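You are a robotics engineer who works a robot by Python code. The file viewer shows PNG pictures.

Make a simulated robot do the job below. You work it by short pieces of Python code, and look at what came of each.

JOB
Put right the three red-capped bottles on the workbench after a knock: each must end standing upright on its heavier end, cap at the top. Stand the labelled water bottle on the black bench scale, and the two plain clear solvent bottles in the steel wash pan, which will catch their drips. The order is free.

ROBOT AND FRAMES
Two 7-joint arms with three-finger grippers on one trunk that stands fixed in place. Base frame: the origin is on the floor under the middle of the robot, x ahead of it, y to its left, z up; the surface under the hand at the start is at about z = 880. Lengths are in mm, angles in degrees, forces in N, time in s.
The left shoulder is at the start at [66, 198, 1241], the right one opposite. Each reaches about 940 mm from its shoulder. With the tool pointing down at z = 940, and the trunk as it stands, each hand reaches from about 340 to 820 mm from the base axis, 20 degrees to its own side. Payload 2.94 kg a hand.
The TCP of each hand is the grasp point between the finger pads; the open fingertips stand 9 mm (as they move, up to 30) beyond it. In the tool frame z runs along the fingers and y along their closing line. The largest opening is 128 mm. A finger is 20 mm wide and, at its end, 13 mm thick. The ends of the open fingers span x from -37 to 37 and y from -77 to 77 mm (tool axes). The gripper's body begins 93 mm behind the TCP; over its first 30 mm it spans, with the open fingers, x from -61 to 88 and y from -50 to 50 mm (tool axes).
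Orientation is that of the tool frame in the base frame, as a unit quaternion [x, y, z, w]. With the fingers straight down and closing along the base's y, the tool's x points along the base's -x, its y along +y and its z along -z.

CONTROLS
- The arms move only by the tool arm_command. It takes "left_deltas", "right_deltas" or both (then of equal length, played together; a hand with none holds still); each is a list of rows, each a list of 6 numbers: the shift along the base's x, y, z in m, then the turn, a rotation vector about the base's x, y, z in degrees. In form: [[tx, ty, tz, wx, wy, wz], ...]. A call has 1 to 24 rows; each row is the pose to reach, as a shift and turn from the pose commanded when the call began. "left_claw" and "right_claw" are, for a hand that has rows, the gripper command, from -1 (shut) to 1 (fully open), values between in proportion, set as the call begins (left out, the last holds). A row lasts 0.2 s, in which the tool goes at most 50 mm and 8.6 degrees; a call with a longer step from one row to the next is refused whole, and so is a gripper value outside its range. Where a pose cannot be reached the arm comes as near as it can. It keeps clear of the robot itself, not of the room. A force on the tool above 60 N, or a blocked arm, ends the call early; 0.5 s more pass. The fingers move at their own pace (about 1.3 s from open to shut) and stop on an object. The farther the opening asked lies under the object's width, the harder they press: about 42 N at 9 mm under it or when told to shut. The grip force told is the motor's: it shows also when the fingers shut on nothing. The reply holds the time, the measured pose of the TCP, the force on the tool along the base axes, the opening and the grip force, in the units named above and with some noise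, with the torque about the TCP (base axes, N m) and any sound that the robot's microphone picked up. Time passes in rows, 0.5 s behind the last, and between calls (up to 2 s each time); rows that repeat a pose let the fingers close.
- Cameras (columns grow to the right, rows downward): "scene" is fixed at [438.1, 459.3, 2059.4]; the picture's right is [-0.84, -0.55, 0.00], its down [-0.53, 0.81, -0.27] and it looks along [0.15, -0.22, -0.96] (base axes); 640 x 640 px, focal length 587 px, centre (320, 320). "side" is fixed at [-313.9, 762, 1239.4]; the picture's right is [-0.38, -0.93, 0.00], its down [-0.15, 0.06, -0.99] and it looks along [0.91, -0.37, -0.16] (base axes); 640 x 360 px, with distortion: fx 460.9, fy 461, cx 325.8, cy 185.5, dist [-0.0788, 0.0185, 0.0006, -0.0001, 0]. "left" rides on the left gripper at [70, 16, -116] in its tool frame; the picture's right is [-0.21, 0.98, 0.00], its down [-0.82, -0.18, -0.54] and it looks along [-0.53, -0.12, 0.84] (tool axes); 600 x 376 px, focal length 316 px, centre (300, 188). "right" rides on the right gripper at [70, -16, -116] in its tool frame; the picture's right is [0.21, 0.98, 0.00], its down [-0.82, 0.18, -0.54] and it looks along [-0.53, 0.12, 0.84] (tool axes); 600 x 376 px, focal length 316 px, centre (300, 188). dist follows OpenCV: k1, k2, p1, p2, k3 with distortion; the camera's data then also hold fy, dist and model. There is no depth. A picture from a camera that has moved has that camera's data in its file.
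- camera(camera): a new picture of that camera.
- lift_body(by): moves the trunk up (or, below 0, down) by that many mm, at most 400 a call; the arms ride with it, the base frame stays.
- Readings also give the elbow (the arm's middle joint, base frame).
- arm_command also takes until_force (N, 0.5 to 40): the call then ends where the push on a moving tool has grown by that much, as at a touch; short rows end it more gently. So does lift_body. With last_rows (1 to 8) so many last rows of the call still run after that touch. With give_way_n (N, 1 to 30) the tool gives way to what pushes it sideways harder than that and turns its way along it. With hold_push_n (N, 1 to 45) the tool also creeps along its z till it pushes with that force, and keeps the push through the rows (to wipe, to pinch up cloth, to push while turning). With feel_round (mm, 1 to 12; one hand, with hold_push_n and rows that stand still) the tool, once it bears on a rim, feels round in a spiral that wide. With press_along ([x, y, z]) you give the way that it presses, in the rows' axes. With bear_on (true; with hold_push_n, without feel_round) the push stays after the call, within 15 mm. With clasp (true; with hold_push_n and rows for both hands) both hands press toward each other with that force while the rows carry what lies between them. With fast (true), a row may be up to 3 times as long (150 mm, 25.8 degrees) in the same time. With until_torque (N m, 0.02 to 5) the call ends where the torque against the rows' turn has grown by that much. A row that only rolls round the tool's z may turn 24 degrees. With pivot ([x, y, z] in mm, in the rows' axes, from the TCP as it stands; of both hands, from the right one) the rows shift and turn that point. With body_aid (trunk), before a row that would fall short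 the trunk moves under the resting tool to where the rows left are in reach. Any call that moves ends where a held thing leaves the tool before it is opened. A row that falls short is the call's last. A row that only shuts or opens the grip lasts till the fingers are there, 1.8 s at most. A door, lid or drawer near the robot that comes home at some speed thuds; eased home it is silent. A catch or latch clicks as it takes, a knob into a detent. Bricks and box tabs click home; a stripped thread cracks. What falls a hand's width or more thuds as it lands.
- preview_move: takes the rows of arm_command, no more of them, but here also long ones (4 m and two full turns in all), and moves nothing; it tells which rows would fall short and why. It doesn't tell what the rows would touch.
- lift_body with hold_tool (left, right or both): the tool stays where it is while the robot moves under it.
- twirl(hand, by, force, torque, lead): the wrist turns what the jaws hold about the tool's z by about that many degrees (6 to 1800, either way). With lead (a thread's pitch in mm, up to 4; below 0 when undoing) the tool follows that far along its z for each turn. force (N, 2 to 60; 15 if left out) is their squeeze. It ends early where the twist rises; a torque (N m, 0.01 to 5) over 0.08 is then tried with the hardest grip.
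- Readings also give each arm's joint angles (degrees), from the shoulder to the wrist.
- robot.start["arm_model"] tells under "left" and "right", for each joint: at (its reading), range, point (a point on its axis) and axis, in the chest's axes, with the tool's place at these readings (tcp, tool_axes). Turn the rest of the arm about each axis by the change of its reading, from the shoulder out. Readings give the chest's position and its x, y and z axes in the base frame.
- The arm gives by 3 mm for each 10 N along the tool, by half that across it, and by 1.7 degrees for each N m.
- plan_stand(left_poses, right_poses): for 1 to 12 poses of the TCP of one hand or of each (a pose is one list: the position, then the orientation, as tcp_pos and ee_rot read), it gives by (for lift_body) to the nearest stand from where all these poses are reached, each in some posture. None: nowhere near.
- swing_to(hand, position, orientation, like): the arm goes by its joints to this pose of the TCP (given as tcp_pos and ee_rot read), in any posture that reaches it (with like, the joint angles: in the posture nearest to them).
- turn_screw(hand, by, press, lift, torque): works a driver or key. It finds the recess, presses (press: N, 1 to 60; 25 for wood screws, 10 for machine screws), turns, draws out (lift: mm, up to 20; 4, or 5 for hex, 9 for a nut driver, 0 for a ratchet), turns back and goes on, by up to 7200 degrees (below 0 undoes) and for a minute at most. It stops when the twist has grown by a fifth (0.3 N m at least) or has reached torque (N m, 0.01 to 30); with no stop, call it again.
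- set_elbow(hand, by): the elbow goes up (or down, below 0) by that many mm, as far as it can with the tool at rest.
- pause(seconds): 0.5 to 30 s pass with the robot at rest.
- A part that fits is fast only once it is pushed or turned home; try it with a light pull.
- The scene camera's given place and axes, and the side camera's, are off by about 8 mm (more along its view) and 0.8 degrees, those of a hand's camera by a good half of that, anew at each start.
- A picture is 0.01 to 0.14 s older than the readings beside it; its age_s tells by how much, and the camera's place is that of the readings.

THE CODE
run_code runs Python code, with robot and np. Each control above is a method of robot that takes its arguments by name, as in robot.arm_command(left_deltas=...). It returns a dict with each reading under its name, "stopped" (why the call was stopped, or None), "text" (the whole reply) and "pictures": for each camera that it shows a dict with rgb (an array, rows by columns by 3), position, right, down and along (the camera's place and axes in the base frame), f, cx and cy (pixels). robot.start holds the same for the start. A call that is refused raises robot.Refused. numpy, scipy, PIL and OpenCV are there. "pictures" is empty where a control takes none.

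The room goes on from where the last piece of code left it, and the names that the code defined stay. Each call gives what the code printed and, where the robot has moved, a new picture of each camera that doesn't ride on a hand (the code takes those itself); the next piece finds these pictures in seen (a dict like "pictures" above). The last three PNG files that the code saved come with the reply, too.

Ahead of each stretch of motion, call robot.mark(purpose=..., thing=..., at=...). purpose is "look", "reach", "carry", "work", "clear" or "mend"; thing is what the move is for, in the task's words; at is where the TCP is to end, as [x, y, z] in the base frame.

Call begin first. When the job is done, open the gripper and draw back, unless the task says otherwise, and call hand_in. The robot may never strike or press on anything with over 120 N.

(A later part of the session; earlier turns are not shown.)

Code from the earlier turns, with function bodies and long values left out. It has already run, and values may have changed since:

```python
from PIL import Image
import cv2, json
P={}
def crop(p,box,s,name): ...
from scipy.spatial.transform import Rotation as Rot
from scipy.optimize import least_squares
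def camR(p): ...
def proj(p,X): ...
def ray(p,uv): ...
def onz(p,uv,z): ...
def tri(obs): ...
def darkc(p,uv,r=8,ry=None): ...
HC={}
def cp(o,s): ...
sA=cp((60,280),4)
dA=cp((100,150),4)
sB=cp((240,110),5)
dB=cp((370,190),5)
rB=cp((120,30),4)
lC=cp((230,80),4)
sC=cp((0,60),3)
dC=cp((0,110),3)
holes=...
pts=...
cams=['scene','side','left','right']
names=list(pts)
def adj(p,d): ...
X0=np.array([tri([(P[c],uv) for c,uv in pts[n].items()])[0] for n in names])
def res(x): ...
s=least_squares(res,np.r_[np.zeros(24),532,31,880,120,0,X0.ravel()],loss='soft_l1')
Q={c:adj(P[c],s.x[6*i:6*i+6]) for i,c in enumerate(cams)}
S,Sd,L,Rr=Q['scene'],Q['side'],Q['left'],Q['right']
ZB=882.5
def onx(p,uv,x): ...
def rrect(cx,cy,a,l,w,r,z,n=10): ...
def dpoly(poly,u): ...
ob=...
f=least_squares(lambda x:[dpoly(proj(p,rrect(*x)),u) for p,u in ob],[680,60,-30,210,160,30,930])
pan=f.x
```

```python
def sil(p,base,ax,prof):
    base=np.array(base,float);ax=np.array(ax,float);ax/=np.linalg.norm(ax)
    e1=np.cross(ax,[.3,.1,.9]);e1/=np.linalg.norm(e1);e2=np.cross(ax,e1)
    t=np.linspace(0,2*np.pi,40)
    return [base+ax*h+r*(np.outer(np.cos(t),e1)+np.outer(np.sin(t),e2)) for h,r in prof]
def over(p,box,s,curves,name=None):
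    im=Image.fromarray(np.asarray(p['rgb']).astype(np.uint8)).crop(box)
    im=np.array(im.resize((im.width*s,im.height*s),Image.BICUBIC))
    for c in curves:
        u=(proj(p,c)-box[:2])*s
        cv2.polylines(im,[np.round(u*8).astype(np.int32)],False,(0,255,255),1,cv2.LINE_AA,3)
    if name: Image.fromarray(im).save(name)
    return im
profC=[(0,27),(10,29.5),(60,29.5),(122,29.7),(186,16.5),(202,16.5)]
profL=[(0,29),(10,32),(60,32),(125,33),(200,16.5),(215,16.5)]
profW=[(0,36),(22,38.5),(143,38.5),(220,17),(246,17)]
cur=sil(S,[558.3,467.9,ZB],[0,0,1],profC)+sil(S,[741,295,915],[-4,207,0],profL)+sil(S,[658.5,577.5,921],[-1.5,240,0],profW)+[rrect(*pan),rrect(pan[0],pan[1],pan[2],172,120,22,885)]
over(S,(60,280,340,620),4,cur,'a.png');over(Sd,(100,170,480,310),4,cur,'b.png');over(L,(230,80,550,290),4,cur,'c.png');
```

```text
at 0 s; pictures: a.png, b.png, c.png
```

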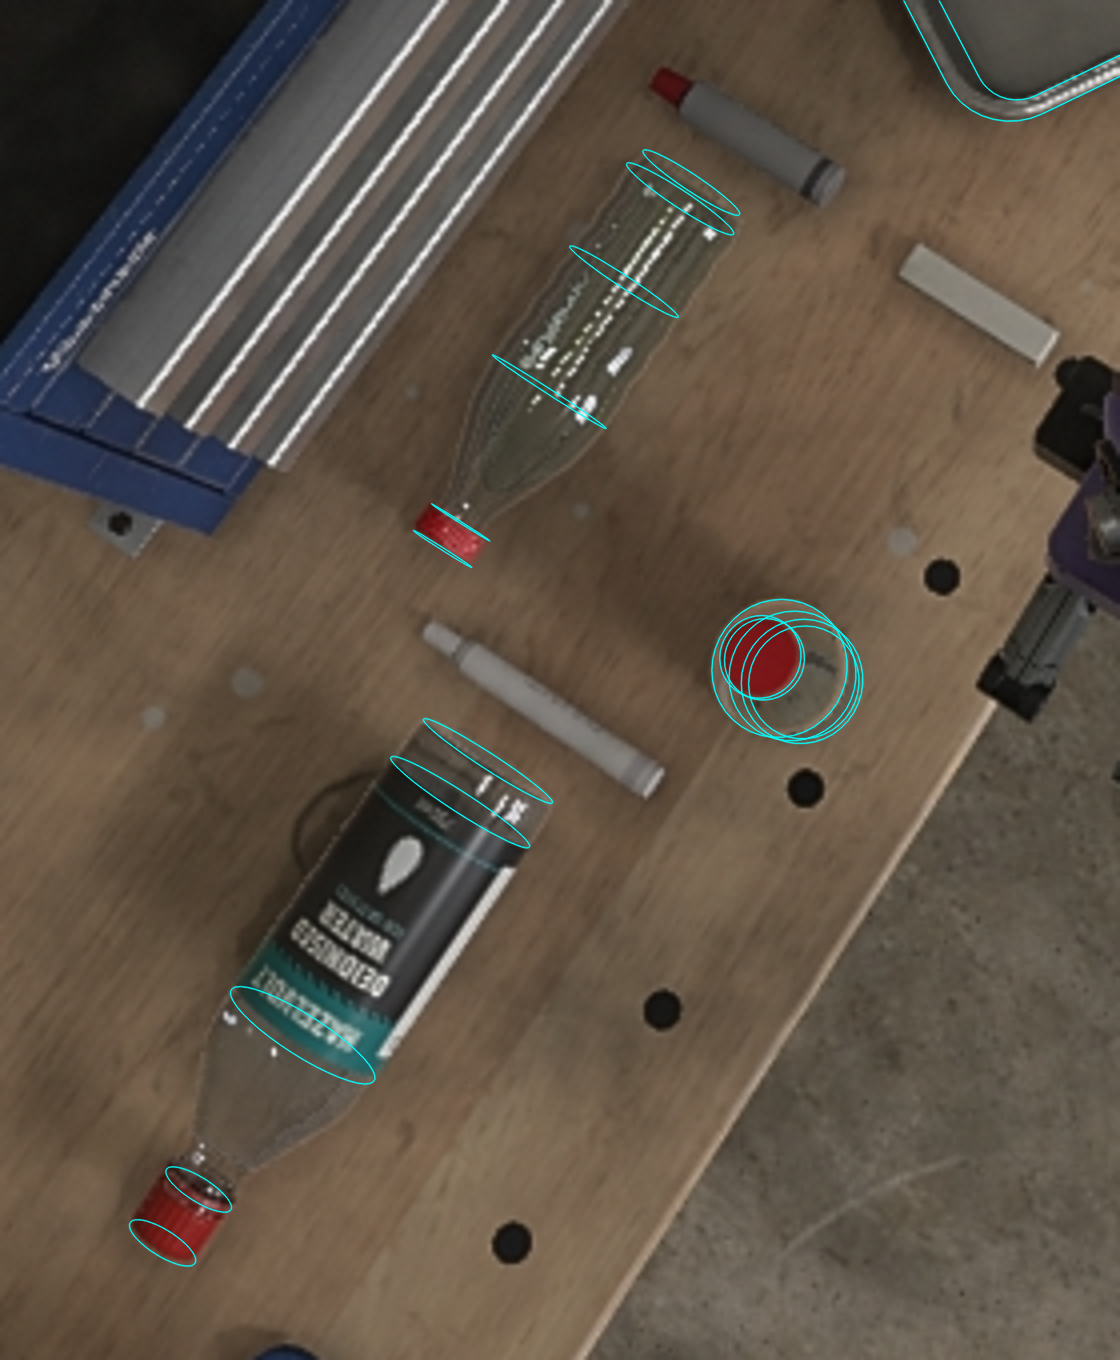

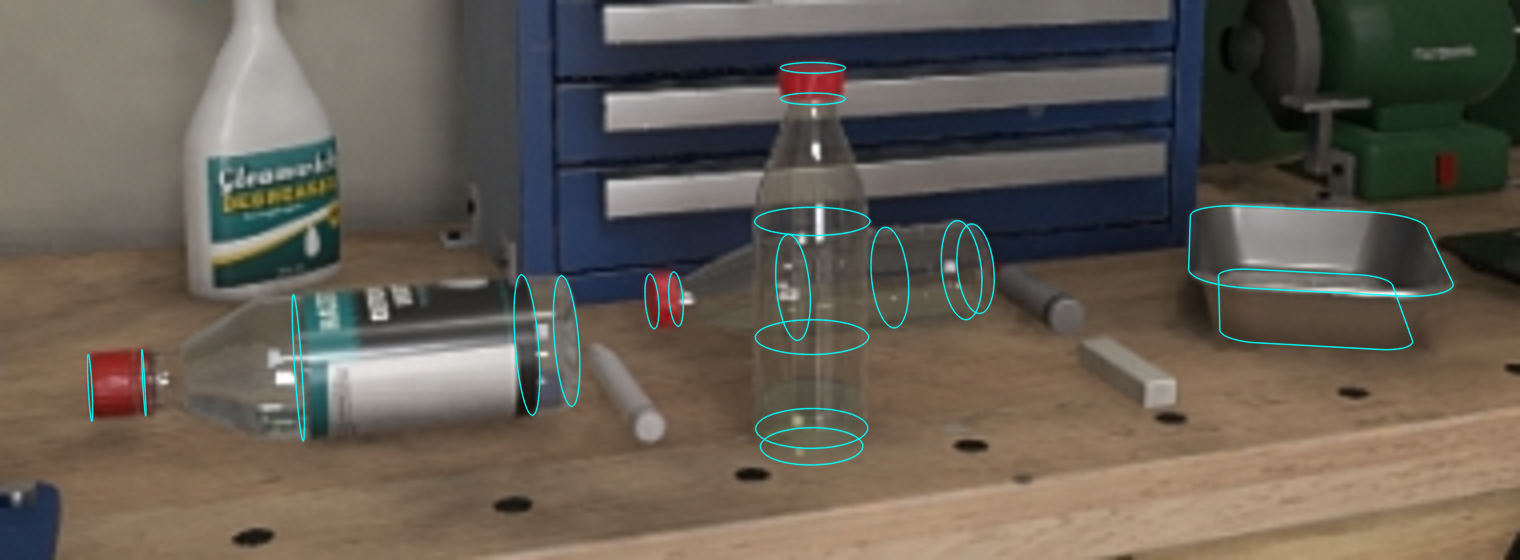

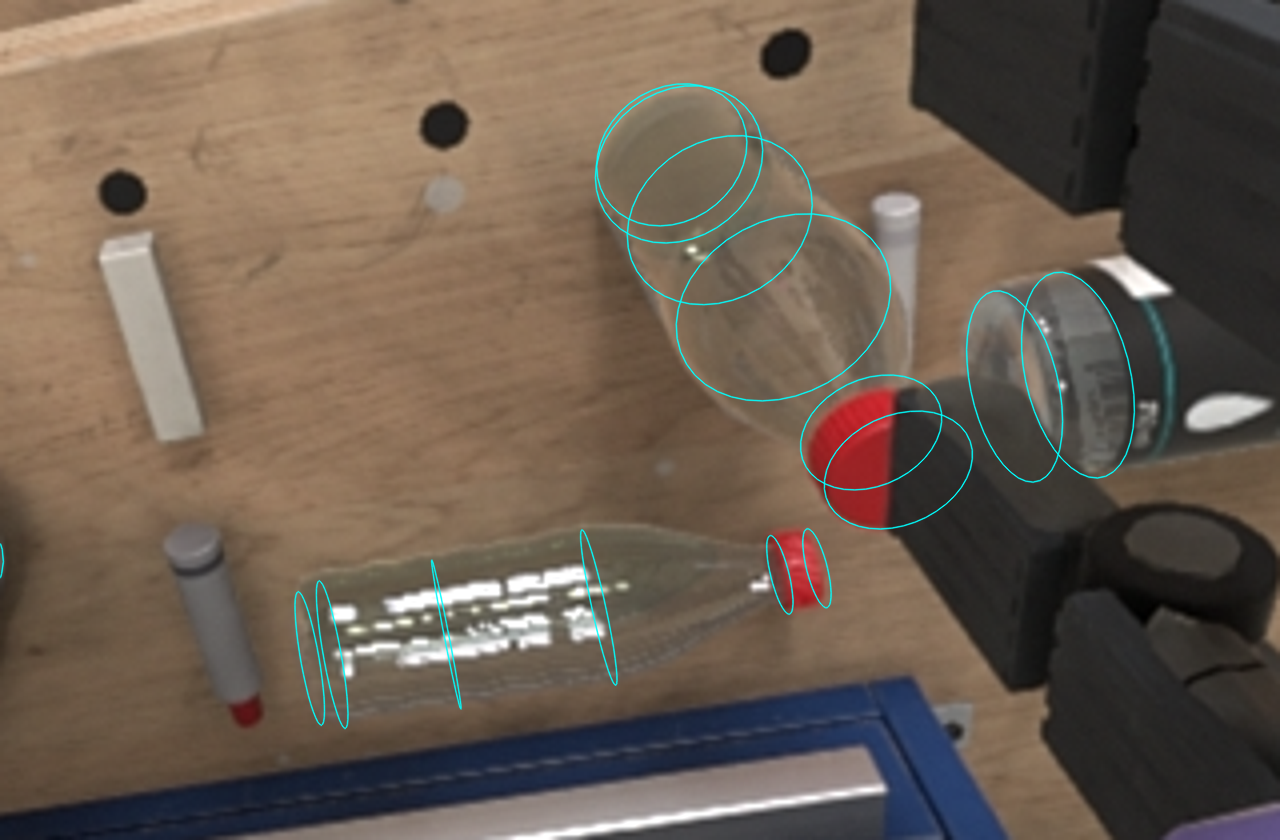

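```python
from scipy.spatial.transform import Slerp
def Rz(a): return Rot.from_euler('z',a,degrees=True)
def Rx(a): return Rot.from_euler('x',a,degrees=True)
def Ry(a): return Rot.from_euler('y',a,degrees=True)
R0=Rot.from_quat([0,1,0,0])
cmd={h:[np.array(robot.start[h+'_tcp_pos'],float),Rot.from_quat(robot.start[h+'_ee_rot'])] for h in('left','right')}
def Rgrasp(al,be,yaw=0): return Rz(yaw)*Ry(-be)*Rx(-al)*Rz(-90)*R0
def Rplace(al,az): return Rz(az-90)*Rx(90)*Rgrasp(al,0)
print(np.round(Rgrasp(15,12).as_matrix(),2).tolist(),np.round(Rplace(15,-30).as_matrix(),2).tolist())
def rows(h,poses):
    p0,r0=cmd[h]
    return [list((np.array(p)-p0)/1000)+list((r*r0.inv()).as_rotvec(degrees=True)) for p,r in poses]
seq=[([558,468,1140],Rz(-20)*R0),([558,468,1010],Rz(-20)*R0),([558,468,1090],Rz(-20)*R0),([715,57,1090],Rz(-70)*R0),([715,57,1012],Rz(-70)*R0),([715,57,1130],Rz(-70)*R0),
([715,400,1030],Rgrasp(15,12)),([738,390,921],Rgrasp(15,12)),([700,390,1040],Rgrasp(15,12)),([640,220,1060],Rplace(15,-20)),([645,99,1060],Rplace(15,-30)),([645,99,980],Rplace(15,-30)),([560,150,1020],Rplace(15,-30)),
([630,650,1050],Rgrasp(10,15)),([657,668,927],Rgrasp(10,15)),([630,640,1050],Rgrasp(10,15)),([560,350,1050],Rplace(10,-10)),([520,100,1050],Rplace(10,-40)),([650,-154,1040],Rplace(10,-40)),([650,-154,992],Rplace(10,-40)),([560,-80,1030],Rplace(10,-40))]
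r=robot.preview_move(left_deltas=rows('left',seq)); print(r)
```

```text
[[0.05, 0.98, 0.2], [0.97, 0.0, -0.26], [-0.25, 0.21, -0.94]] [[0.22, -0.5, 0.84], [-0.13, -0.87, -0.48], [0.97, 0.0, -0.26]]
{'stopped': None, 'text': 'left hand would fall short: row 4, 5, 6, 7, 8, 9, 10, 11, 12, 13, 14, 15, 16, 17, 19, 20, 21 (row 4: joint 2 at its end (1 is at the shoulder); short by 225.0 mm and 25.0 degrees; another posture of the arm reaches the last pose; with body_aid the robot looks for a place from which the rows are in reach)', 'left hand would fall short': 'row 4, 5, 6, 7, 8, 9, 10, 11, 12, 13, 14, 15, 16, 17, 19, 20, 21 (row 4: joint 2 at its end (1 is at the shoulder); short by 225.0 mm and 25.0 degrees; another posture of the arm reaches the last pose; with body_aid the robot looks for a place from which the rows are in reach)', 'pictures': {}}
at 0 s; pictures: scene, side
```

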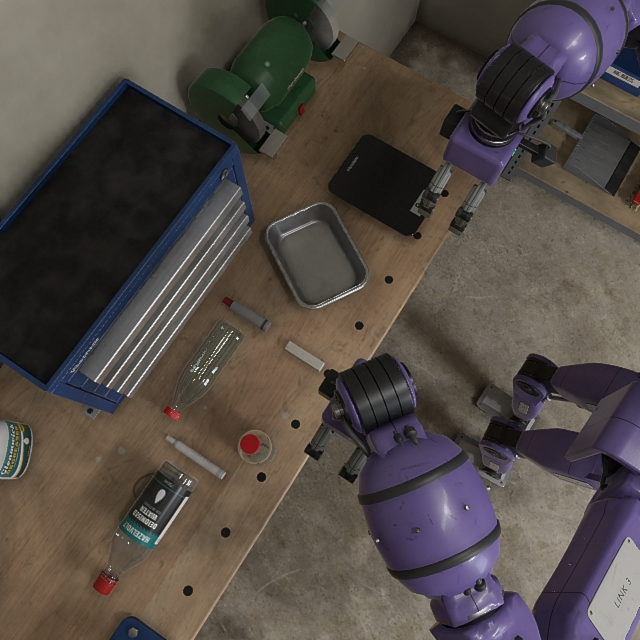

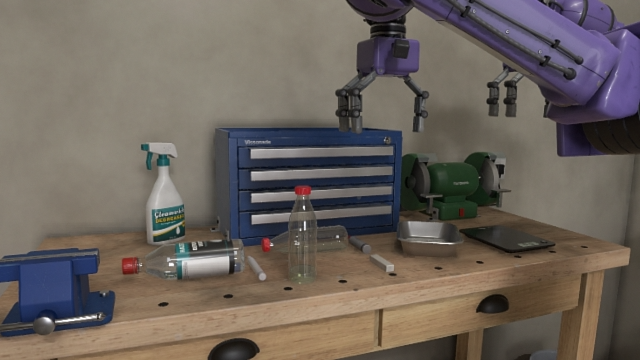

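```python
AM=robot.start['arm_model']
CP=np.array(robot.start['chest position']);CA=np.array(robot.start['chest axes']).T
def fk(h,q,CP=CP,CA=CA):
    m=AM[h];R=np.eye(3);t=np.zeros(3);pts=[];axs=[]
    for i in range(7):
        p=np.array(m['point'][i]);a=np.array(m['axis'][i]);a=a/np.linalg.norm(a)
        pts.append(CP+CA@(R@p+t));axs.append(CA@R@a)
        Ri=Rot.from_rotvec(a*np.radians(q[i]-m['at'][i])).as_matrix()
        t=t+R@(p-Ri@p);R=R@Ri
    return CP+CA@(R@np.array(m['tcp'])+t),Rot.from_matrix(CA@R@np.array(m['tool_axes']).T),np.array(pts),np.array(axs)
for h in AM:
    p,r,pp,_=fk(h,AM[h]['at']);print(p,r.as_quat(),pp)
rp=([430,-330,1260],R0)
r=robot.preview_move(left_deltas=rows('left',seq),right_deltas=rows('right',[rp]*len(seq))); print(r['text'])
```

```text
[ 435.4  351.9 1206.1] [-0.  1.  0.  0.] [[  59.3  124.6 1243. ]
 [  65.5  197.3 1241.3]
 [  79.9  295.1 1287.7]
 [ 142.9  515.3 1403.6]
 [ 246.2  478.9 1426.8]
 [ 435.4  351.9 1444. ]
 [ 435.4  351.9 1389.1]]
[ 486.8  -36.3 1237.2] [0. 1. 0. 0.] [[  59.3 -126.6 1243. ]
 [  88.6 -189.9 1264.5]
 [ 178.4 -244.8 1293.9]
 [ 400.3 -346.5 1373.4]
 [ 447.1 -252.9 1413.4]
 [ 486.7  -36.5 1475.1]
 [ 486.7  -36.5 1420.2]]
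left hand would fall short: row 4, 5, 6, 7, 8, 9, 10, 11, 12, 13, 14, 15, 16, 17, 19, 20, 21 (row 4: joint 2 at its end (1 is at the shoulder); short by 224.0 mm and 25.0 degrees; another posture of the arm reaches the last pose; with body_aid the robot looks for a place from which the rows are in reach)
at 0 s; pictures: scene, side
```

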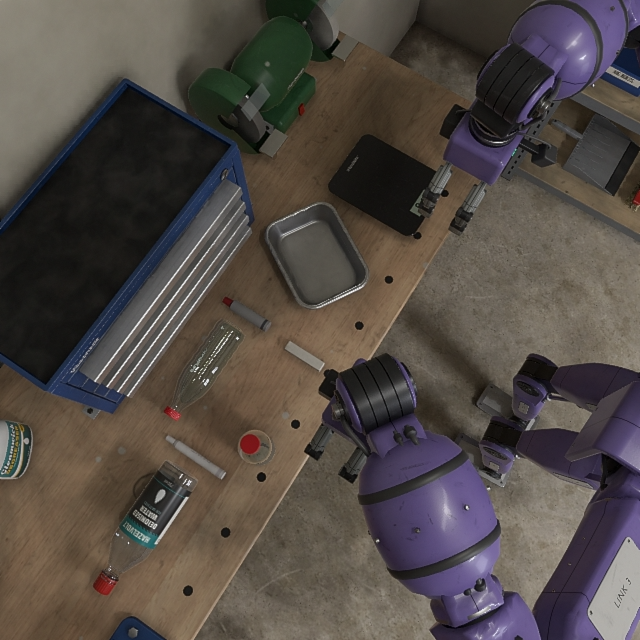

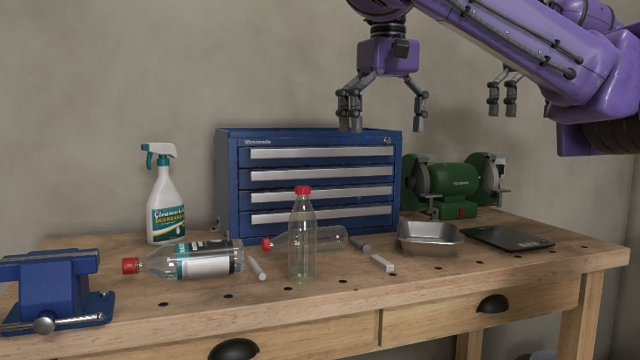

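```python
LO=np.array(AM['left']['range'])[:,0];HI=np.array(AM['left']['range'])[:,1]
_m={h:(np.array(AM[h]['point']),np.array(AM[h]['axis'])/np.linalg.norm(AM[h]['axis'],axis=1)[:,None],np.array(AM[h]['at']),np.array(AM[h]['tcp']),Rot.from_matrix(np.array(AM[h]['tool_axes']).T).as_matrix()) for h in AM}
_K={h:[np.array([[0,-a[2],a[1]],[a[2],0,-a[0]],[-a[1],a[0],0]]) for a in _m[h][1]] for h in AM}
def fkm(h,q,C=None):
    cp_,ca_=C or (CP,CA)
    pt,ax,at,tc,ta=_m[h];R=ca_.copy();t=cp_.copy();pts=np.zeros((7,3));axs=np.zeros((7,3));th=np.radians(q-at)
    for i in range(7):
        pts[i]=R@pt[i]+t;axs[i]=R@ax[i];K=_K[h][i]
        R=R@(np.eye(3)+np.sin(th[i])*K+(1-np.cos(th[i]))*K@K);t=pts[i]-R@pt[i]
    return R@tc+t,R@ta,pts,axs
def ik(h,p,r,q0,C=None,n=60,mg=2):
    q=np.array(q0,float);Rt=r.as_matrix()
    for _ in range(n):
        pp,R,pts,axs=fkm(h,q,C);e=np.r_[p-pp,300*Rot.from_matrix(Rt@R.T).as_rotvec()]
        if np.linalg.norm(e)<.2:break
        J=np.vstack([np.cross(axs,pp-pts).T,300*axs.T]);d=np.degrees(J.T@np.linalg.solve(J@J.T+100*np.eye(6),e))
        q=np.clip(q+d*min(1,20/np.abs(d).max()),LO+mg,HI-mg)
    return q,np.linalg.norm(e)
rng=np.random.default_rng(0)
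def fam(h,p,r,C=None,n=60,show=10):
    o=[];best=1e9
    for _ in range(n):
        q,e=ik(h,np.array(p,float),r,rng.uniform(LO,HI),C);best=min(best,e)
        if e<.5:o.append(np.r_[q,fkm(h,q,C)[2][3]])
    o.sort(key=lambda a:(a[5]>0,a[0]))
    print(p,len(o),round(best,1))
    for a in o[::max(1,len(o)//show)]:print('   ',np.round(a).astype(int))
for i in [1,4,7,11,14,19]: fam('left',*seq[i])
for i in [1,4,7,11,14,19]:
    print(robot.plan_stand(left_poses=[list(seq[i][0])+list(seq[i][1].as_quat())])['text'])
print(robot.plan_stand(left_poses=[list(seq[i][0])+list(seq[i][1].as_quat()) for i in [1,4,7,11,14,19]])['text'])
```

```text
[558, 468, 1010] 22 0.0
    [  50   67    0   87   66 -113   -9  244  499 1128]
    [  50   70   -3   87   69 -111   -8  240  506 1140]
    [  87   94  -71   88  100  -79   -5  230  523 1306]
    [ 127   93 -123   88  111  -67   -9  245  502 1368]
    [ 135   91 -135   88  115  -64  -10  251  492 1385]
    [ 142   88 -145   87  119  -60  -12  258  481 1401]
    [ -37  134   31   80  -51   60  163  255  461 1397]
    [  93   12   79   88  115  113   89  431  179 1129]
    [  93   12   79   88  115  113   89  431  179 1129]
    [  94   11   81   88  114  112   88  433  176 1135]
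    [ 142   34  145   87   49   53   96  412  226 1433]
[715, 57, 1012] 21 0.0
    [  94   31  -40   59   61 -106  -32  441  239 1175]
    [  95   32  -43   59   64 -104  -31  442  243 1181]
    [  98   34  -50   59   71 -100  -29  444  251 1199]
    [ 104   38  -67   59   85  -92  -27  446  261 1239]
    [ 110   40  -79   59   94  -87  -27  447  261 1268]
    [ 117   40  -94   59  106  -79  -29  446  253 1305]
    [  99   35  -53   59 -107   99  151  444  254 1206]
    [ 113   41  -86   59  -80   83  152  447  259 1285]
    [ 117   41  -94   59  -74   79  151  446  253 1305]
    [ 137   -5  145   59   61   72   95  394    2 1339]
    [ 137   29 -145   59  -24   60  134  430  167 1393]
[738, 390, 921] 32 0.0
    [  71   47   -3   47   54  -91  -98  362  384 1107]
    [  74   33   30   47   19 -100 -110  385  322 1085]
    [  79   61  -46   47   91  -75  -93  355  427 1174]
    [ 113   29  138   47  -95  -72 -145  450  242 1257]
    [  74   55  -26   47 -105   82   86  355  414 1141]
    [  78   60  -43   47  -91   76   87  354  426 1168]
    [  84   23   63   48  162  100   54  415  259 1108]
    [  98   20   96   48  127   91   41  441  225 1168]
    [ 105   64 -114   48  -36   55   76  380  409 1273]
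    [ 112   27  133   47   90   75   35  451  237 1248]
    [ 115   31  145   47   78   69   36  449  251 1270]
[645, 99, 980] 31 0.0
    [ 30  23  -3 116  36 -44 170 155 318 907]
    [ 31  11   6 116  38 -52 156 148 249 888]
    [ 36 -11  24 116  36 -67 133 159 113 897]
    [  63   71  -65  117  -23  -32  -83  279  486 1150]
    [ 122   59 -144  117  -41  -60  -27  399  366 1339]
    [  30   13    4  116 -142   50  -21  148  263  891]
    [  36  -10   22  116 -143   66  -45  156  123  894]
    [  43  -21   35  117 -147   74  -57  175   54  921]
    [  58   69  -57  117  162   31   89  266  486 1128]
    [  58   69  -58  117  161   31   90  268  486 1130]
    [ 103   71 -116  117  141   47  134  354  441 1274]
[657, 668, 927] 0 29.5
[650, -154, 992] 22 0.0
    [ 42   2 -19 102  18 -39 170 207 163 903]
    [  47   12  -28  102   11  -35 -170  243  218  918]
    [  47   12  -28  102   11  -35 -170  243  218  918]
    [  65   34  -56  103  -12  -36 -115  343  309 1017]
    [  94   42  -94  104  -26  -47  -68  426  301 1172]
    [ 113   37 -117  103  -27  -56  -45  450  243 1263]
    [ 127   25 -138  103  -23  -65  -24  446  155 1330]
    [  39  -21    0  102 -155   48  -44  155   42  921]
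    [  39  -21    0  102 -155   48  -44  155   42  921]
    [  79   40  -74  103  159   40   91  391  319 1094]
    [  98   41  -98  104  154   48  116  432  293 1190]
by: 0.0
by: 0.0
by: -200.0
by: 0.0
by: None
by: 0.0
by: None
at 0 s; pictures: scene, side
```

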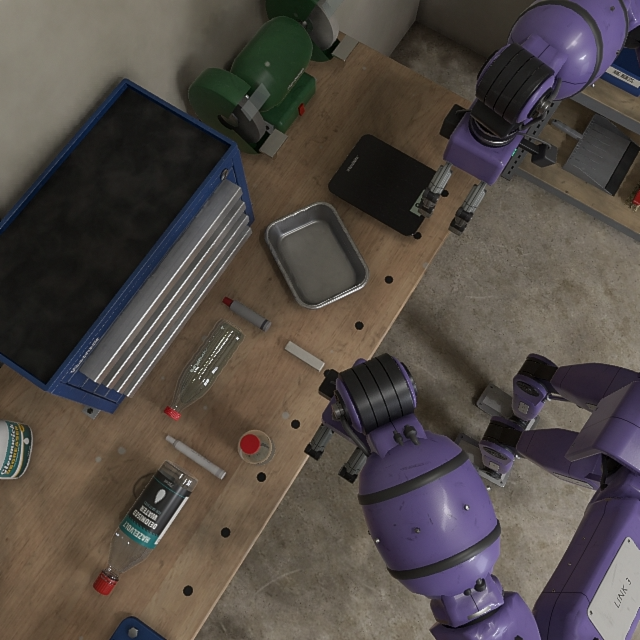

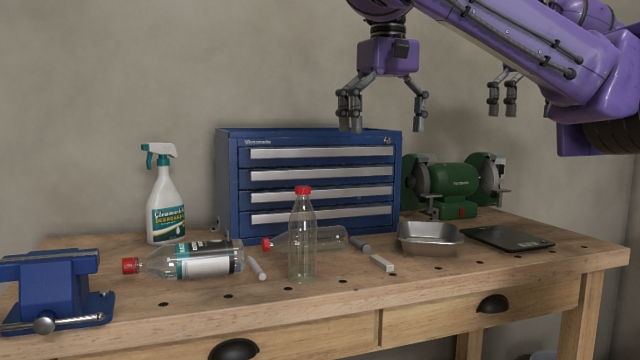

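```python
qn=np.array([80,70,-50,50,90,-70,-90.])
for al,be,h in [(0,15,85),(0,20,85),(0,25,85),(0,30,85),(5,20,85),(5,25,85),(5,30,85),(10,25,85),(10,30,85),(0,20,70),(5,20,70),(5,25,70),(-5,20,85),(-10,20,85)]:
    p=np.array([656,577.5+h,926]);r=Rgrasp(al,be);q,e=ik('left',p,r,qn)
    print(al,be,h,q,round(e,1),robot.plan_stand(left_poses=[list(p)+list(r.as_quat())])['text'])
for al,be,h in [(15,12,95),(10,15,95),(10,20,95),(15,20,95),(15,15,90)]:
    p=np.array([738,295+h,921]);r=Rgrasp(al,be);q,e=ik('left',p,r,qn)
    print(al,be,h,q,round(e,1),robot.plan_stand(left_poses=[list(p)+list(r.as_quat())])['text'])
for q4 in [2,10,15,20,25,30,40,50]:
    q=qn.copy();q[3]=q4;pp=fkm('left',q)[2];print(q4,np.linalg.norm(pp[5]-pp[1]))
crop(P['side'],(320,0,640,170),4,'a.png');crop(P['scene'],(400,0,640,250),4,'b.png');crop(P['scene'],(280,330,520,600),4,'c.png')
```

```text
0 15 85 [  77.4   69.4  -49.2   22.    93.5  -70.4 -123.1] 0.2 by: None
0 20 85 [  69.4   75.   -46.    35.1   97.1  -64.2 -118. ] 0.0 by: None
0 25 85 [  63.1   78.4  -43.5   42.9  100.5  -57.6 -116. ] 0.0 by: -100.0
0 30 85 [  57.4   81.   -41.3   48.6  104.1  -50.8 -115.6] 0.0 by: -100.0
5 20 85 [  75.3   69.6  -45.2   19.3   99.8  -69.9 -129.8] 0.1 by: None
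5 25 85 [  66.3   75.   -41.8   32.9  104.5  -63.2 -125.4] 0.0 by: None
5 30 85 [  59.6   78.   -39.    40.3  108.9  -56.6 -124.8] 0.0 by: -100.0
10 25 85 [  76.8   67.5  -44.    10.   107.3  -71.1 -140.3] 1.4 by: None
10 30 85 [  64.8   73.7  -37.9   27.8  111.5  -64.1 -134.7] 0.0 by: None
0 20 70 [  67.2   77.   -46.2   41.9   96.9  -62.9 -113.1] 0.2 by: -100.0
5 20 70 [  70.2   73.6  -44.6   31.7  100.6  -67.6 -122.1] 0.0 by: None
5 25 70 [  63.4   77.2  -41.7   40.3  104.4  -61.1 -120.4] 0.0 by: -100.0
-5 20 85 [  67.3   77.9  -48.1   43.9   92.6  -60.1 -109. ] 0.1 by: -100.0
-10 20 85 [  66.7   79.8  -50.8   50.3   87.   -57.3 -100.5] 0.1 by: -100.0
15 12 95 [ 80.   61.8 -50.   47.4  94.3 -73.4 -93.2] 0.0 by: -200.0
10 15 95 [ 78.3  64.8 -51.6  56.4  89.4 -68.8 -85.9] 0.0 by: -200.0
10 20 95 [ 74.8  67.7 -50.4  62.8  88.5 -62.7 -83.6] 0.0 by: -200.0
15 20 95 [ 73.7  66.8 -47.7  58.9  94.1 -63.6 -90.2] 0.0 by: -200.0
15 15 90 [ 77.5  63.9 -49.2  53.1  94.1 -69.6 -90.9] 0.0 by: -200.0
2 700.9539786177346
10 702.7636885526158
15 702.1586972767975
20 700.2192171187871
25 696.9489685856462
30 692.3542176785146
40 679.2289269044687
50 660.9438347203181
at 0 s; pictures: scene, side, a.png, b.png, c.png
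```

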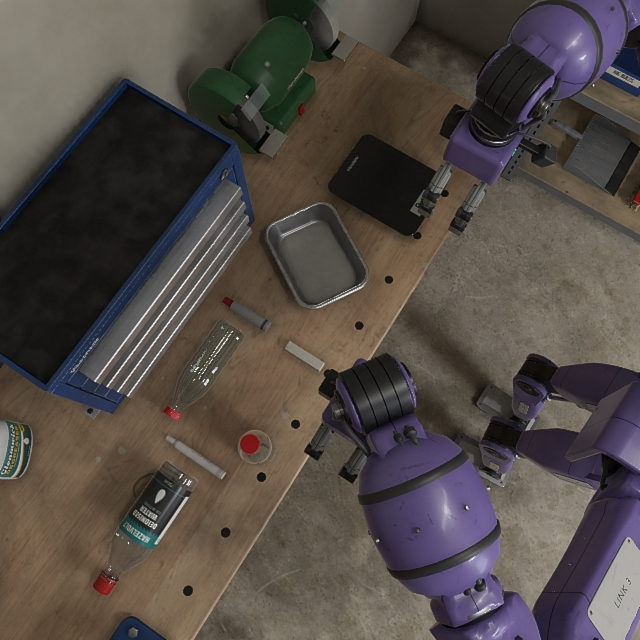

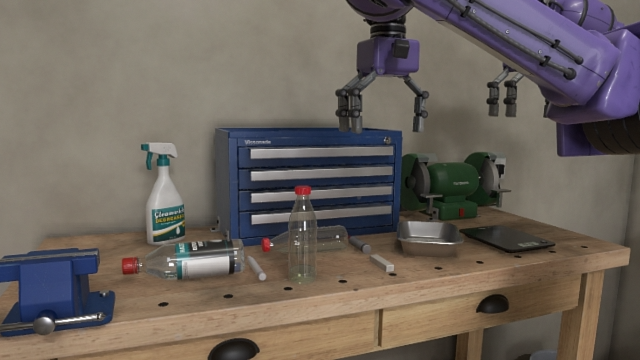

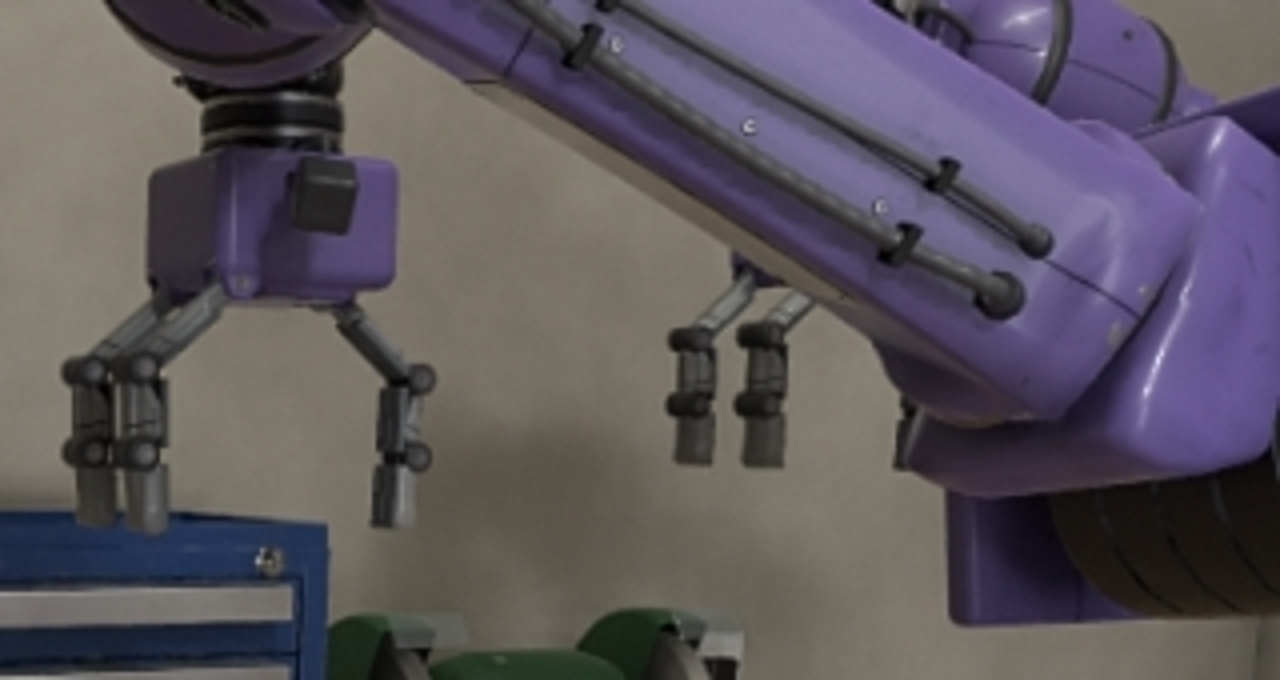

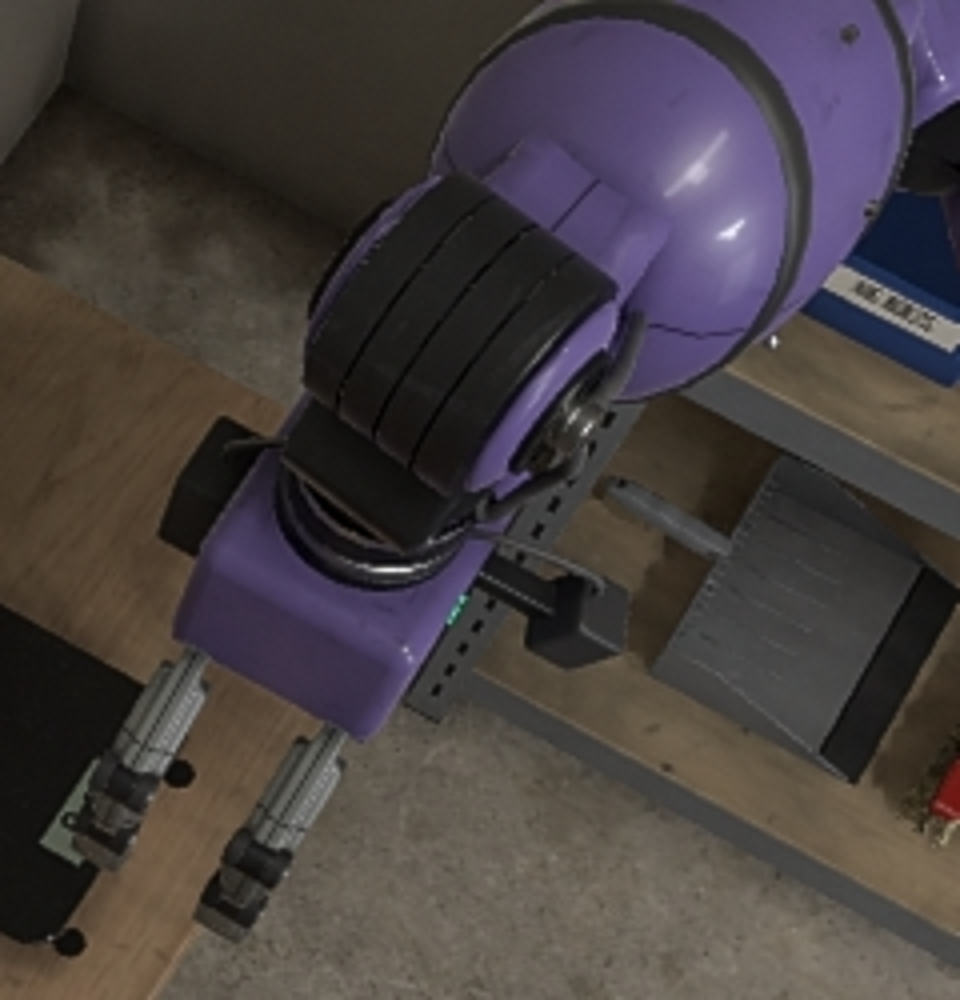

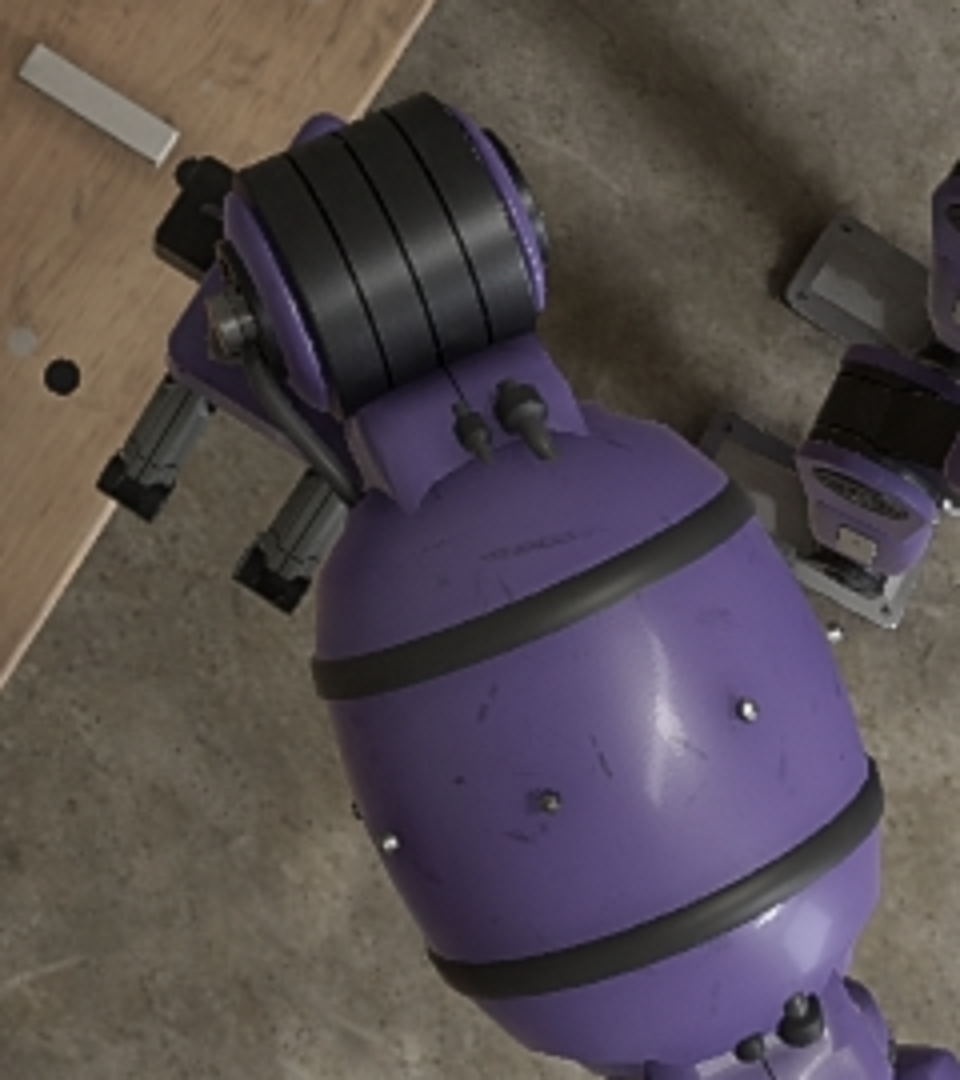

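```python
RU=Rz(-25)*R0
U=np.array([558.3,467.9,ZB])
pU=U-3.5*RU.as_matrix()[:,1]
q0=np.array(AM['left']['at'])
for like in ([80,90,-65,90,95,-85,0],[70,85,-45,90,90,-90,0]):
    q1,e=ik('left',np.r_[pU[:2],1150],RU,like);print(q1,e)
    for t in np.linspace(0,1,6):
        p,R,pp,_=fkm('left',q0+(q1-q0)*t);print(p,np.round(R[:,2],2).tolist(),pp[3])
print([onz(S,u,z) for u,z in [((512,172),0),((512,172),150),((640,245),150),((418,22),0)]])
q,e=ik('right',np.array([470,-270,1290.]),R0,AM['right']['at']);print(q,fkm('right',q)[2][3])
print(robot.preview_move(right_deltas=rows('right',[([470,-270,1290],R0)]))['text'])
```

```text
[ 92.6  95.2 -57.   84.8 100.3 -99.3 -10.2] 0.01353496145778129
[ 435.4  351.9 1206.1] [0.0, 0.0, -1.0] [ 142.9  515.3 1403.6]
[ 455.6  397.9 1201.3] [0.04, -0.03, -1.0] [ 138.1  528.4 1378.8]
[ 476.4  431.5 1187. ] [0.05, -0.06, -1.0] [ 146.9  536.4 1353.9]
[ 500.5  451.8 1168.8] [0.04, -0.07, -1.0] [ 167.7  537.8 1334.3]
[ 527.9  461.  1154.1] [0.02, -0.06, -1.0] [ 196.8  532.2 1324.6]
[ 556.8  464.7 1150. ] [-0.0, 0.0, -1.0] [ 229.3  519.4 1328.1]
[  80.3   91.9  -39.4   84.3   95.6 -104.4   -9.5] 0.009751206650723251
[ 435.4  351.9 1206.1] [0.0, 0.0, -1.0] [ 142.9  515.3 1403.6]
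[ 455.7  399.1 1204.2] [0.04, -0.03, -1.0] [ 138.9  529.5 1375.5]
[ 476.1  434.6 1192.1] [0.06, -0.05, -1.0] [ 148.1  538.1 1346.9]
[ 499.4  456.5 1174.7] [0.05, -0.06, -1.0] [ 169.2  540.1 1322.4]
[ 526.7  465.5 1158.5] [0.03, -0.04, -1.0] [ 199.7  534.6 1306.1]
[ 556.8  464.7 1150. ] [-0.0, 0.0, -1.0] [ 235.7  521.4 1301.2]
[array([ 420.5, -943. ,    0. ]), array([ 421.8, -840.7,  150. ]), array([ -91. , -832.5,  150. ]), array([ 1087.1, -1355.3,     0. ])]
[ 119.9   89.8  -59.5  106.3  -63.4  113.  -128.5] [ 259.3 -490.4 1383.4]
every row is in reach
at 0 s; pictures: scene, side
```

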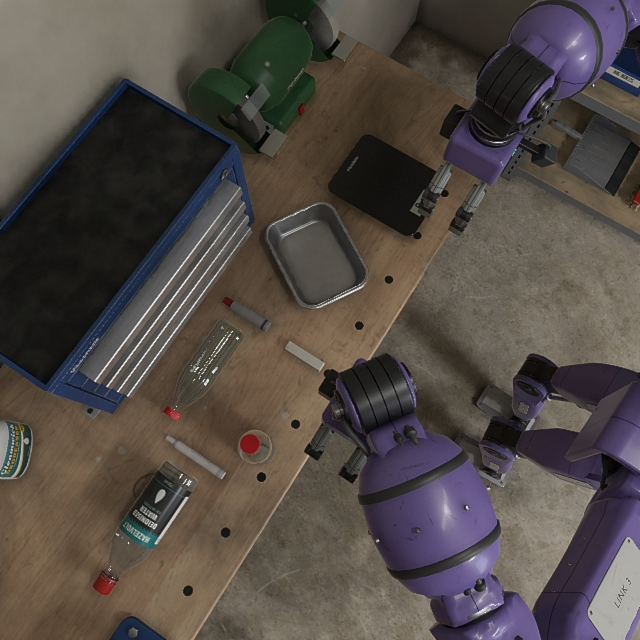

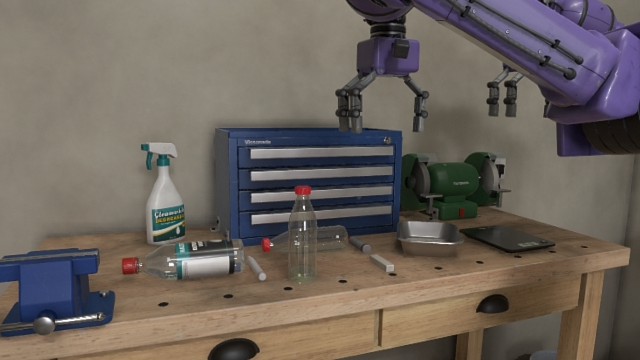

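```python
def handpic(h='left'):
    r=robot.camera(camera=h);p=r['pictures'][h]
    # carry the start's mount correction along with the hand
    A0=camR(P[h]);A=camR(p);q=dict(p)
    q['position']=p['position']+A.T@(A0@(Q[h]['position']-P[h]['position']))
    q['right'],q['down'],q['along']=camR(Q[h])@A0.T@A
    return p,q
robot.mark(purpose='reach',thing='standing clear solvent bottle',at=[float(pU[0]),float(pU[1]),1010.])
r=robot.swing_to(hand='left',position=[float(pU[0]),float(pU[1]),1140.],orientation=RU.as_quat().tolist(),like=[95,95,-62,85,102,-97,-10])
print(r['text'])
cmd['left']=[np.r_[pU[:2],1140.],RU]
p1,l1=handpic()
over(l1,(0,0,600,376),2,cur,'a.png');
```

```text
Traceback (most recent call last):
  File "code12", line 10, in <module>
    r=robot.swing_to(hand='left',position=[float(pU[0]),float(pU[1]),1140.],orientation=RU.as_quat().tolist(),like=[95,95,-62,85,102,-97,-10])
Refused: it found no way there; nothing moved
at 0 s; pictures: scene, side
```

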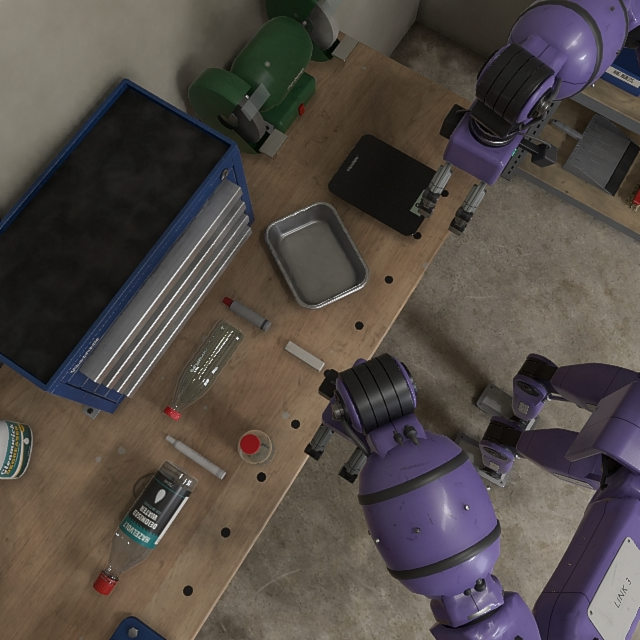

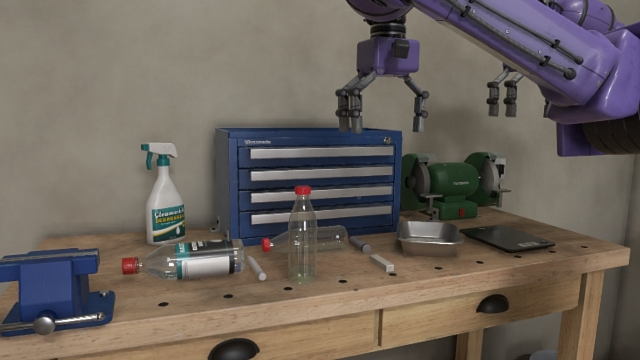

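```python
import time
def pv(seq):
    try: return robot.preview_move(left_deltas=rows('left',seq))['text']
    except robot.Refused as e: return 'REF '+str(e)
for yaw,yaw2 in [(-25,-70),(0,0),(-70,-70),(30,0)]:
  for first in [[],[([558,350,1150],Rz(yaw)*R0)],[([450,400,1100],Rz(yaw)*R0)],[([500,500,1150],Rz(yaw)*R0)]]:
    R1=Rz(yaw)*R0;R2=Rz(yaw2)*R0
    sq=first+[([558,468,1120],R1),([558,468,1010],R1),([558,468,1090],R1),([715,57,1090],R2),([715,57,1012],R2),([715,57,1130],R2)]
    t=time.time();print(yaw,yaw2,[f[0] for f in first],pv(sq)[:150],round(time.time()-t,1))
for z in [1010,1100,1140,1180,1206]:
    print(z,robot.plan_stand(left_poses=[[557,465,z]+list(RU.as_quat())])['text'])
```

```text
-25 -70 [] left hand would fall short: row 4, 5, 6 (row 4: joint 1, 2 at its end (1 is at the shoulder); short by 222.0 mm and 23.0 degrees; no clear posture rea 0.7
-25 -70 [[558, 350, 1150]] left hand would fall short: row 5, 6, 7 (row 5: joint 2 at its end (1 is at the shoulder); short by 224.0 mm and 23.0 degrees; no clear posture reache 0.6
-25 -70 [[450, 400, 1100]] left hand would fall short: row 5, 6, 7 (row 5: joint 2 at its end (1 is at the shoulder); short by 224.0 mm and 23.0 degrees; no clear posture reache 0.6
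-25 -70 [[500, 500, 1150]] left hand would fall short: row 5, 6, 7 (row 5: joint 2 at its end (1 is at the shoulder); short by 224.0 mm and 23.0 degrees; no clear posture reache 0.6
0 0 [] left hand would fall short: row 4, 5, 6 (row 4: joint 2 at its end (1 is at the shoulder); short by 225.0 mm and 0.0 degrees; no clear posture reaches 0.6
0 0 [[558, 350, 1150]] left hand would fall short: row 5, 6, 7 (row 5: joint 2 at its end (1 is at the shoulder); short by 224.0 mm and 0.0 degrees; no clear posture reaches 0.7
0 0 [[450, 400, 1100]] left hand would fall short: row 5, 6, 7 (row 5: joint 2 at its end (1 is at the shoulder); short by 222.0 mm and 0.0 degrees; no clear posture reaches 0.6
0 0 [[500, 500, 1150]] left hand would fall short: row 5, 6, 7 (row 5: joint 2 at its end (1 is at the shoulder); short by 224.0 mm and 0.0 degrees; no clear posture reaches 0.6
-70 -70 [] left hand would fall short: row 4, 5, 6 (row 4: joint 2 at its end (1 is at the shoulder); short by 223.0 mm and 0.0 degrees; no clear posture reaches 0.6
-70 -70 [[558, 350, 1150]] left hand would fall short: row 5, 6, 7 (row 5: joint 2 at its end (1 is at the shoulder); short by 222.0 mm and 0.0 degrees; no clear posture reaches 0.6
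-70 -70 [[450, 400, 1100]] left hand would fall short: row 5, 6, 7 (row 5: the arm would meet the robot's body; short by 119.0 mm and 0.0 degrees; no clear posture reaches the l 0.7
-70 -70 [[500, 500, 1150]] left hand would fall short: row 5, 6, 7 (row 5: joint 2 at its end (1 is at the shoulder); short by 222.0 mm and 0.0 degrees; no clear posture reaches 0.7
30 0 [] left hand would fall short: row 4, 5, 6 (row 4: joint 2 at its end (1 is at the shoulder); short by 225.0 mm and 15.0 degrees; no clear posture reache 0.5
30 0 [[558, 350, 1150]] left hand would fall short: row 5, 6, 7 (row 5: joint 1, 2 at its end (1 is at the shoulder); short by 222.0 mm and 15.0 degrees; no clear posture rea 0.6
30 0 [[450, 400, 1100]] left hand would fall short: row 5, 6, 7 (row 5: joint 2 at its end (1 is at the shoulder); short by 224.0 mm and 15.0 degrees; no clear posture reache 0.7
30 0 [[500, 500, 1150]] left hand would fall short: row 5, 6, 7 (row 5: joint 2 at its end (1 is at the shoulder); short by 224.0 mm and 15.0 degrees; no clear posture reache 0.5
1010 by: 0.0
1100 by: 0.0
1140 by: 0.0
1180 by: 0.0
1206 by: 0.0
at 0 s; pictures: scene, side
```

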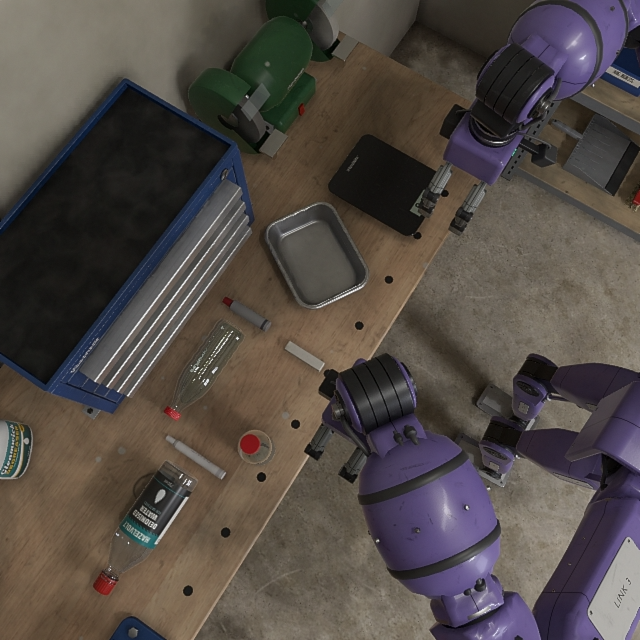

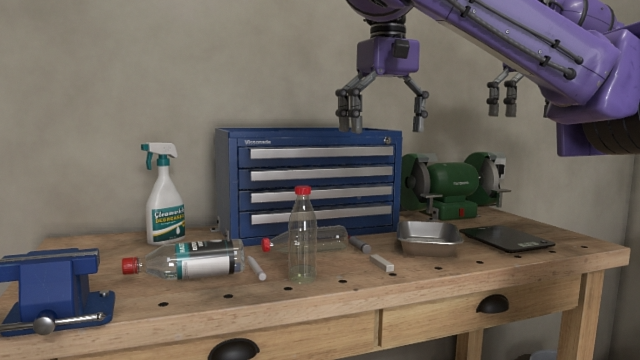

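```python
RP=([470,-270,1270],R0)
def pv2(seq,rp=RP):
    try: return robot.preview_move(left_deltas=rows('left',seq),right_deltas=rows('right',[rp]*len(seq)))['text']
    except robot.Refused as e: return 'REF '+str(e)
for yaw,yaw2 in [(-70,-70),(-90,-90)]:
  for first in [[],[([450,400,1100],Rz(yaw)*R0)],[([480,420,1130],Rz(yaw)*R0)]]:
    R1=Rz(yaw)*R0;R2=Rz(yaw2)*R0
    sq=first+[([558,468,1120],R1),([558,468,1010],R1),([558,468,1090],R1),([715,57,1090],R2),([715,57,1012],R2),([715,57,1130],R2)]
    print(yaw,yaw2,[f[0] for f in first],pv2(sq))
print(pv(sq))
```

```text
-70 -70 [] left hand would fall short: row 4, 5, 6 (row 4: joint 2 at its end (1 is at the shoulder); short by 223.0 mm and 0.0 degrees; no clear posture reaches the last pose from here; it does with the tool turned by [-13.0, -27.0, 0.0] degrees about the base axes; with body_aid the robot looks for a place from which the rows are in reach)
-70 -70 [[450, 400, 1100]] left hand would fall short: row 5, 6, 7 (row 5: the arm would meet the robot's body; short by 119.0 mm and 0.0 degrees; no clear posture reaches the last pose from here; it does with the tool turned by [-13.0, -27.0, 0.0] degrees about the base axes; with body_aid the robot looks for a place from which the rows are in reach)
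-70 -70 [[480, 420, 1130]] left hand would fall short: row 5, 6, 7 (row 5: joint 2 at its end (1 is at the shoulder); short by 225.0 mm and 0.0 degrees; no clear posture reaches the last pose from here; it does with the tool turned by [-13.0, -27.0, 0.0] degrees about the base axes; with body_aid the robot looks for a place from which the rows are in reach)
-90 -90 [] left hand would fall short: row 4, 5, 6 (row 4: joint 1, 2 at its end (1 is at the shoulder); short by 222.0 mm and 0.0 degrees; no clear posture reaches the last pose from here; it does with the tool turned by [-11.0, -11.0, 0.0] degrees about the base axes; with body_aid the robot looks for a place from which the rows are in reach)
-90 -90 [[450, 400, 1100]] left hand would fall short: row 5, 6, 7 (row 5: the arm would meet the robot's body; short by 107.0 mm and 0.0 degrees; no clear posture reaches the last pose from here; it does with the tool turned by [-11.0, -11.0, 0.0] degrees about the base axes; with body_aid the robot looks for a place from which the rows are in reach)
-90 -90 [[480, 420, 1130]] left hand would fall short: row 5, 6, 7 (row 5: joint 2 at its end (1 is at the shoulder); short by 225.0 mm and 0.0 degrees; no clear posture reaches the last pose from here; it does with the tool turned by [-11.0, -11.0, 0.0] degrees about the base axes; with body_aid the robot looks for a place from which the rows are in reach)
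left hand would fall short: row 5, 6, 7 (row 5: joint 2 at its end (1 is at the shoulder); short by 225.0 mm and 0.0 degrees; no clear posture reaches the last pose from here; it does with the tool turned by [-11.0, -11.0, 0.0] degrees about the base axes; with body_aid the robot looks for a place from which the rows are in reach)
at 0 s; pictures: scene, side
```

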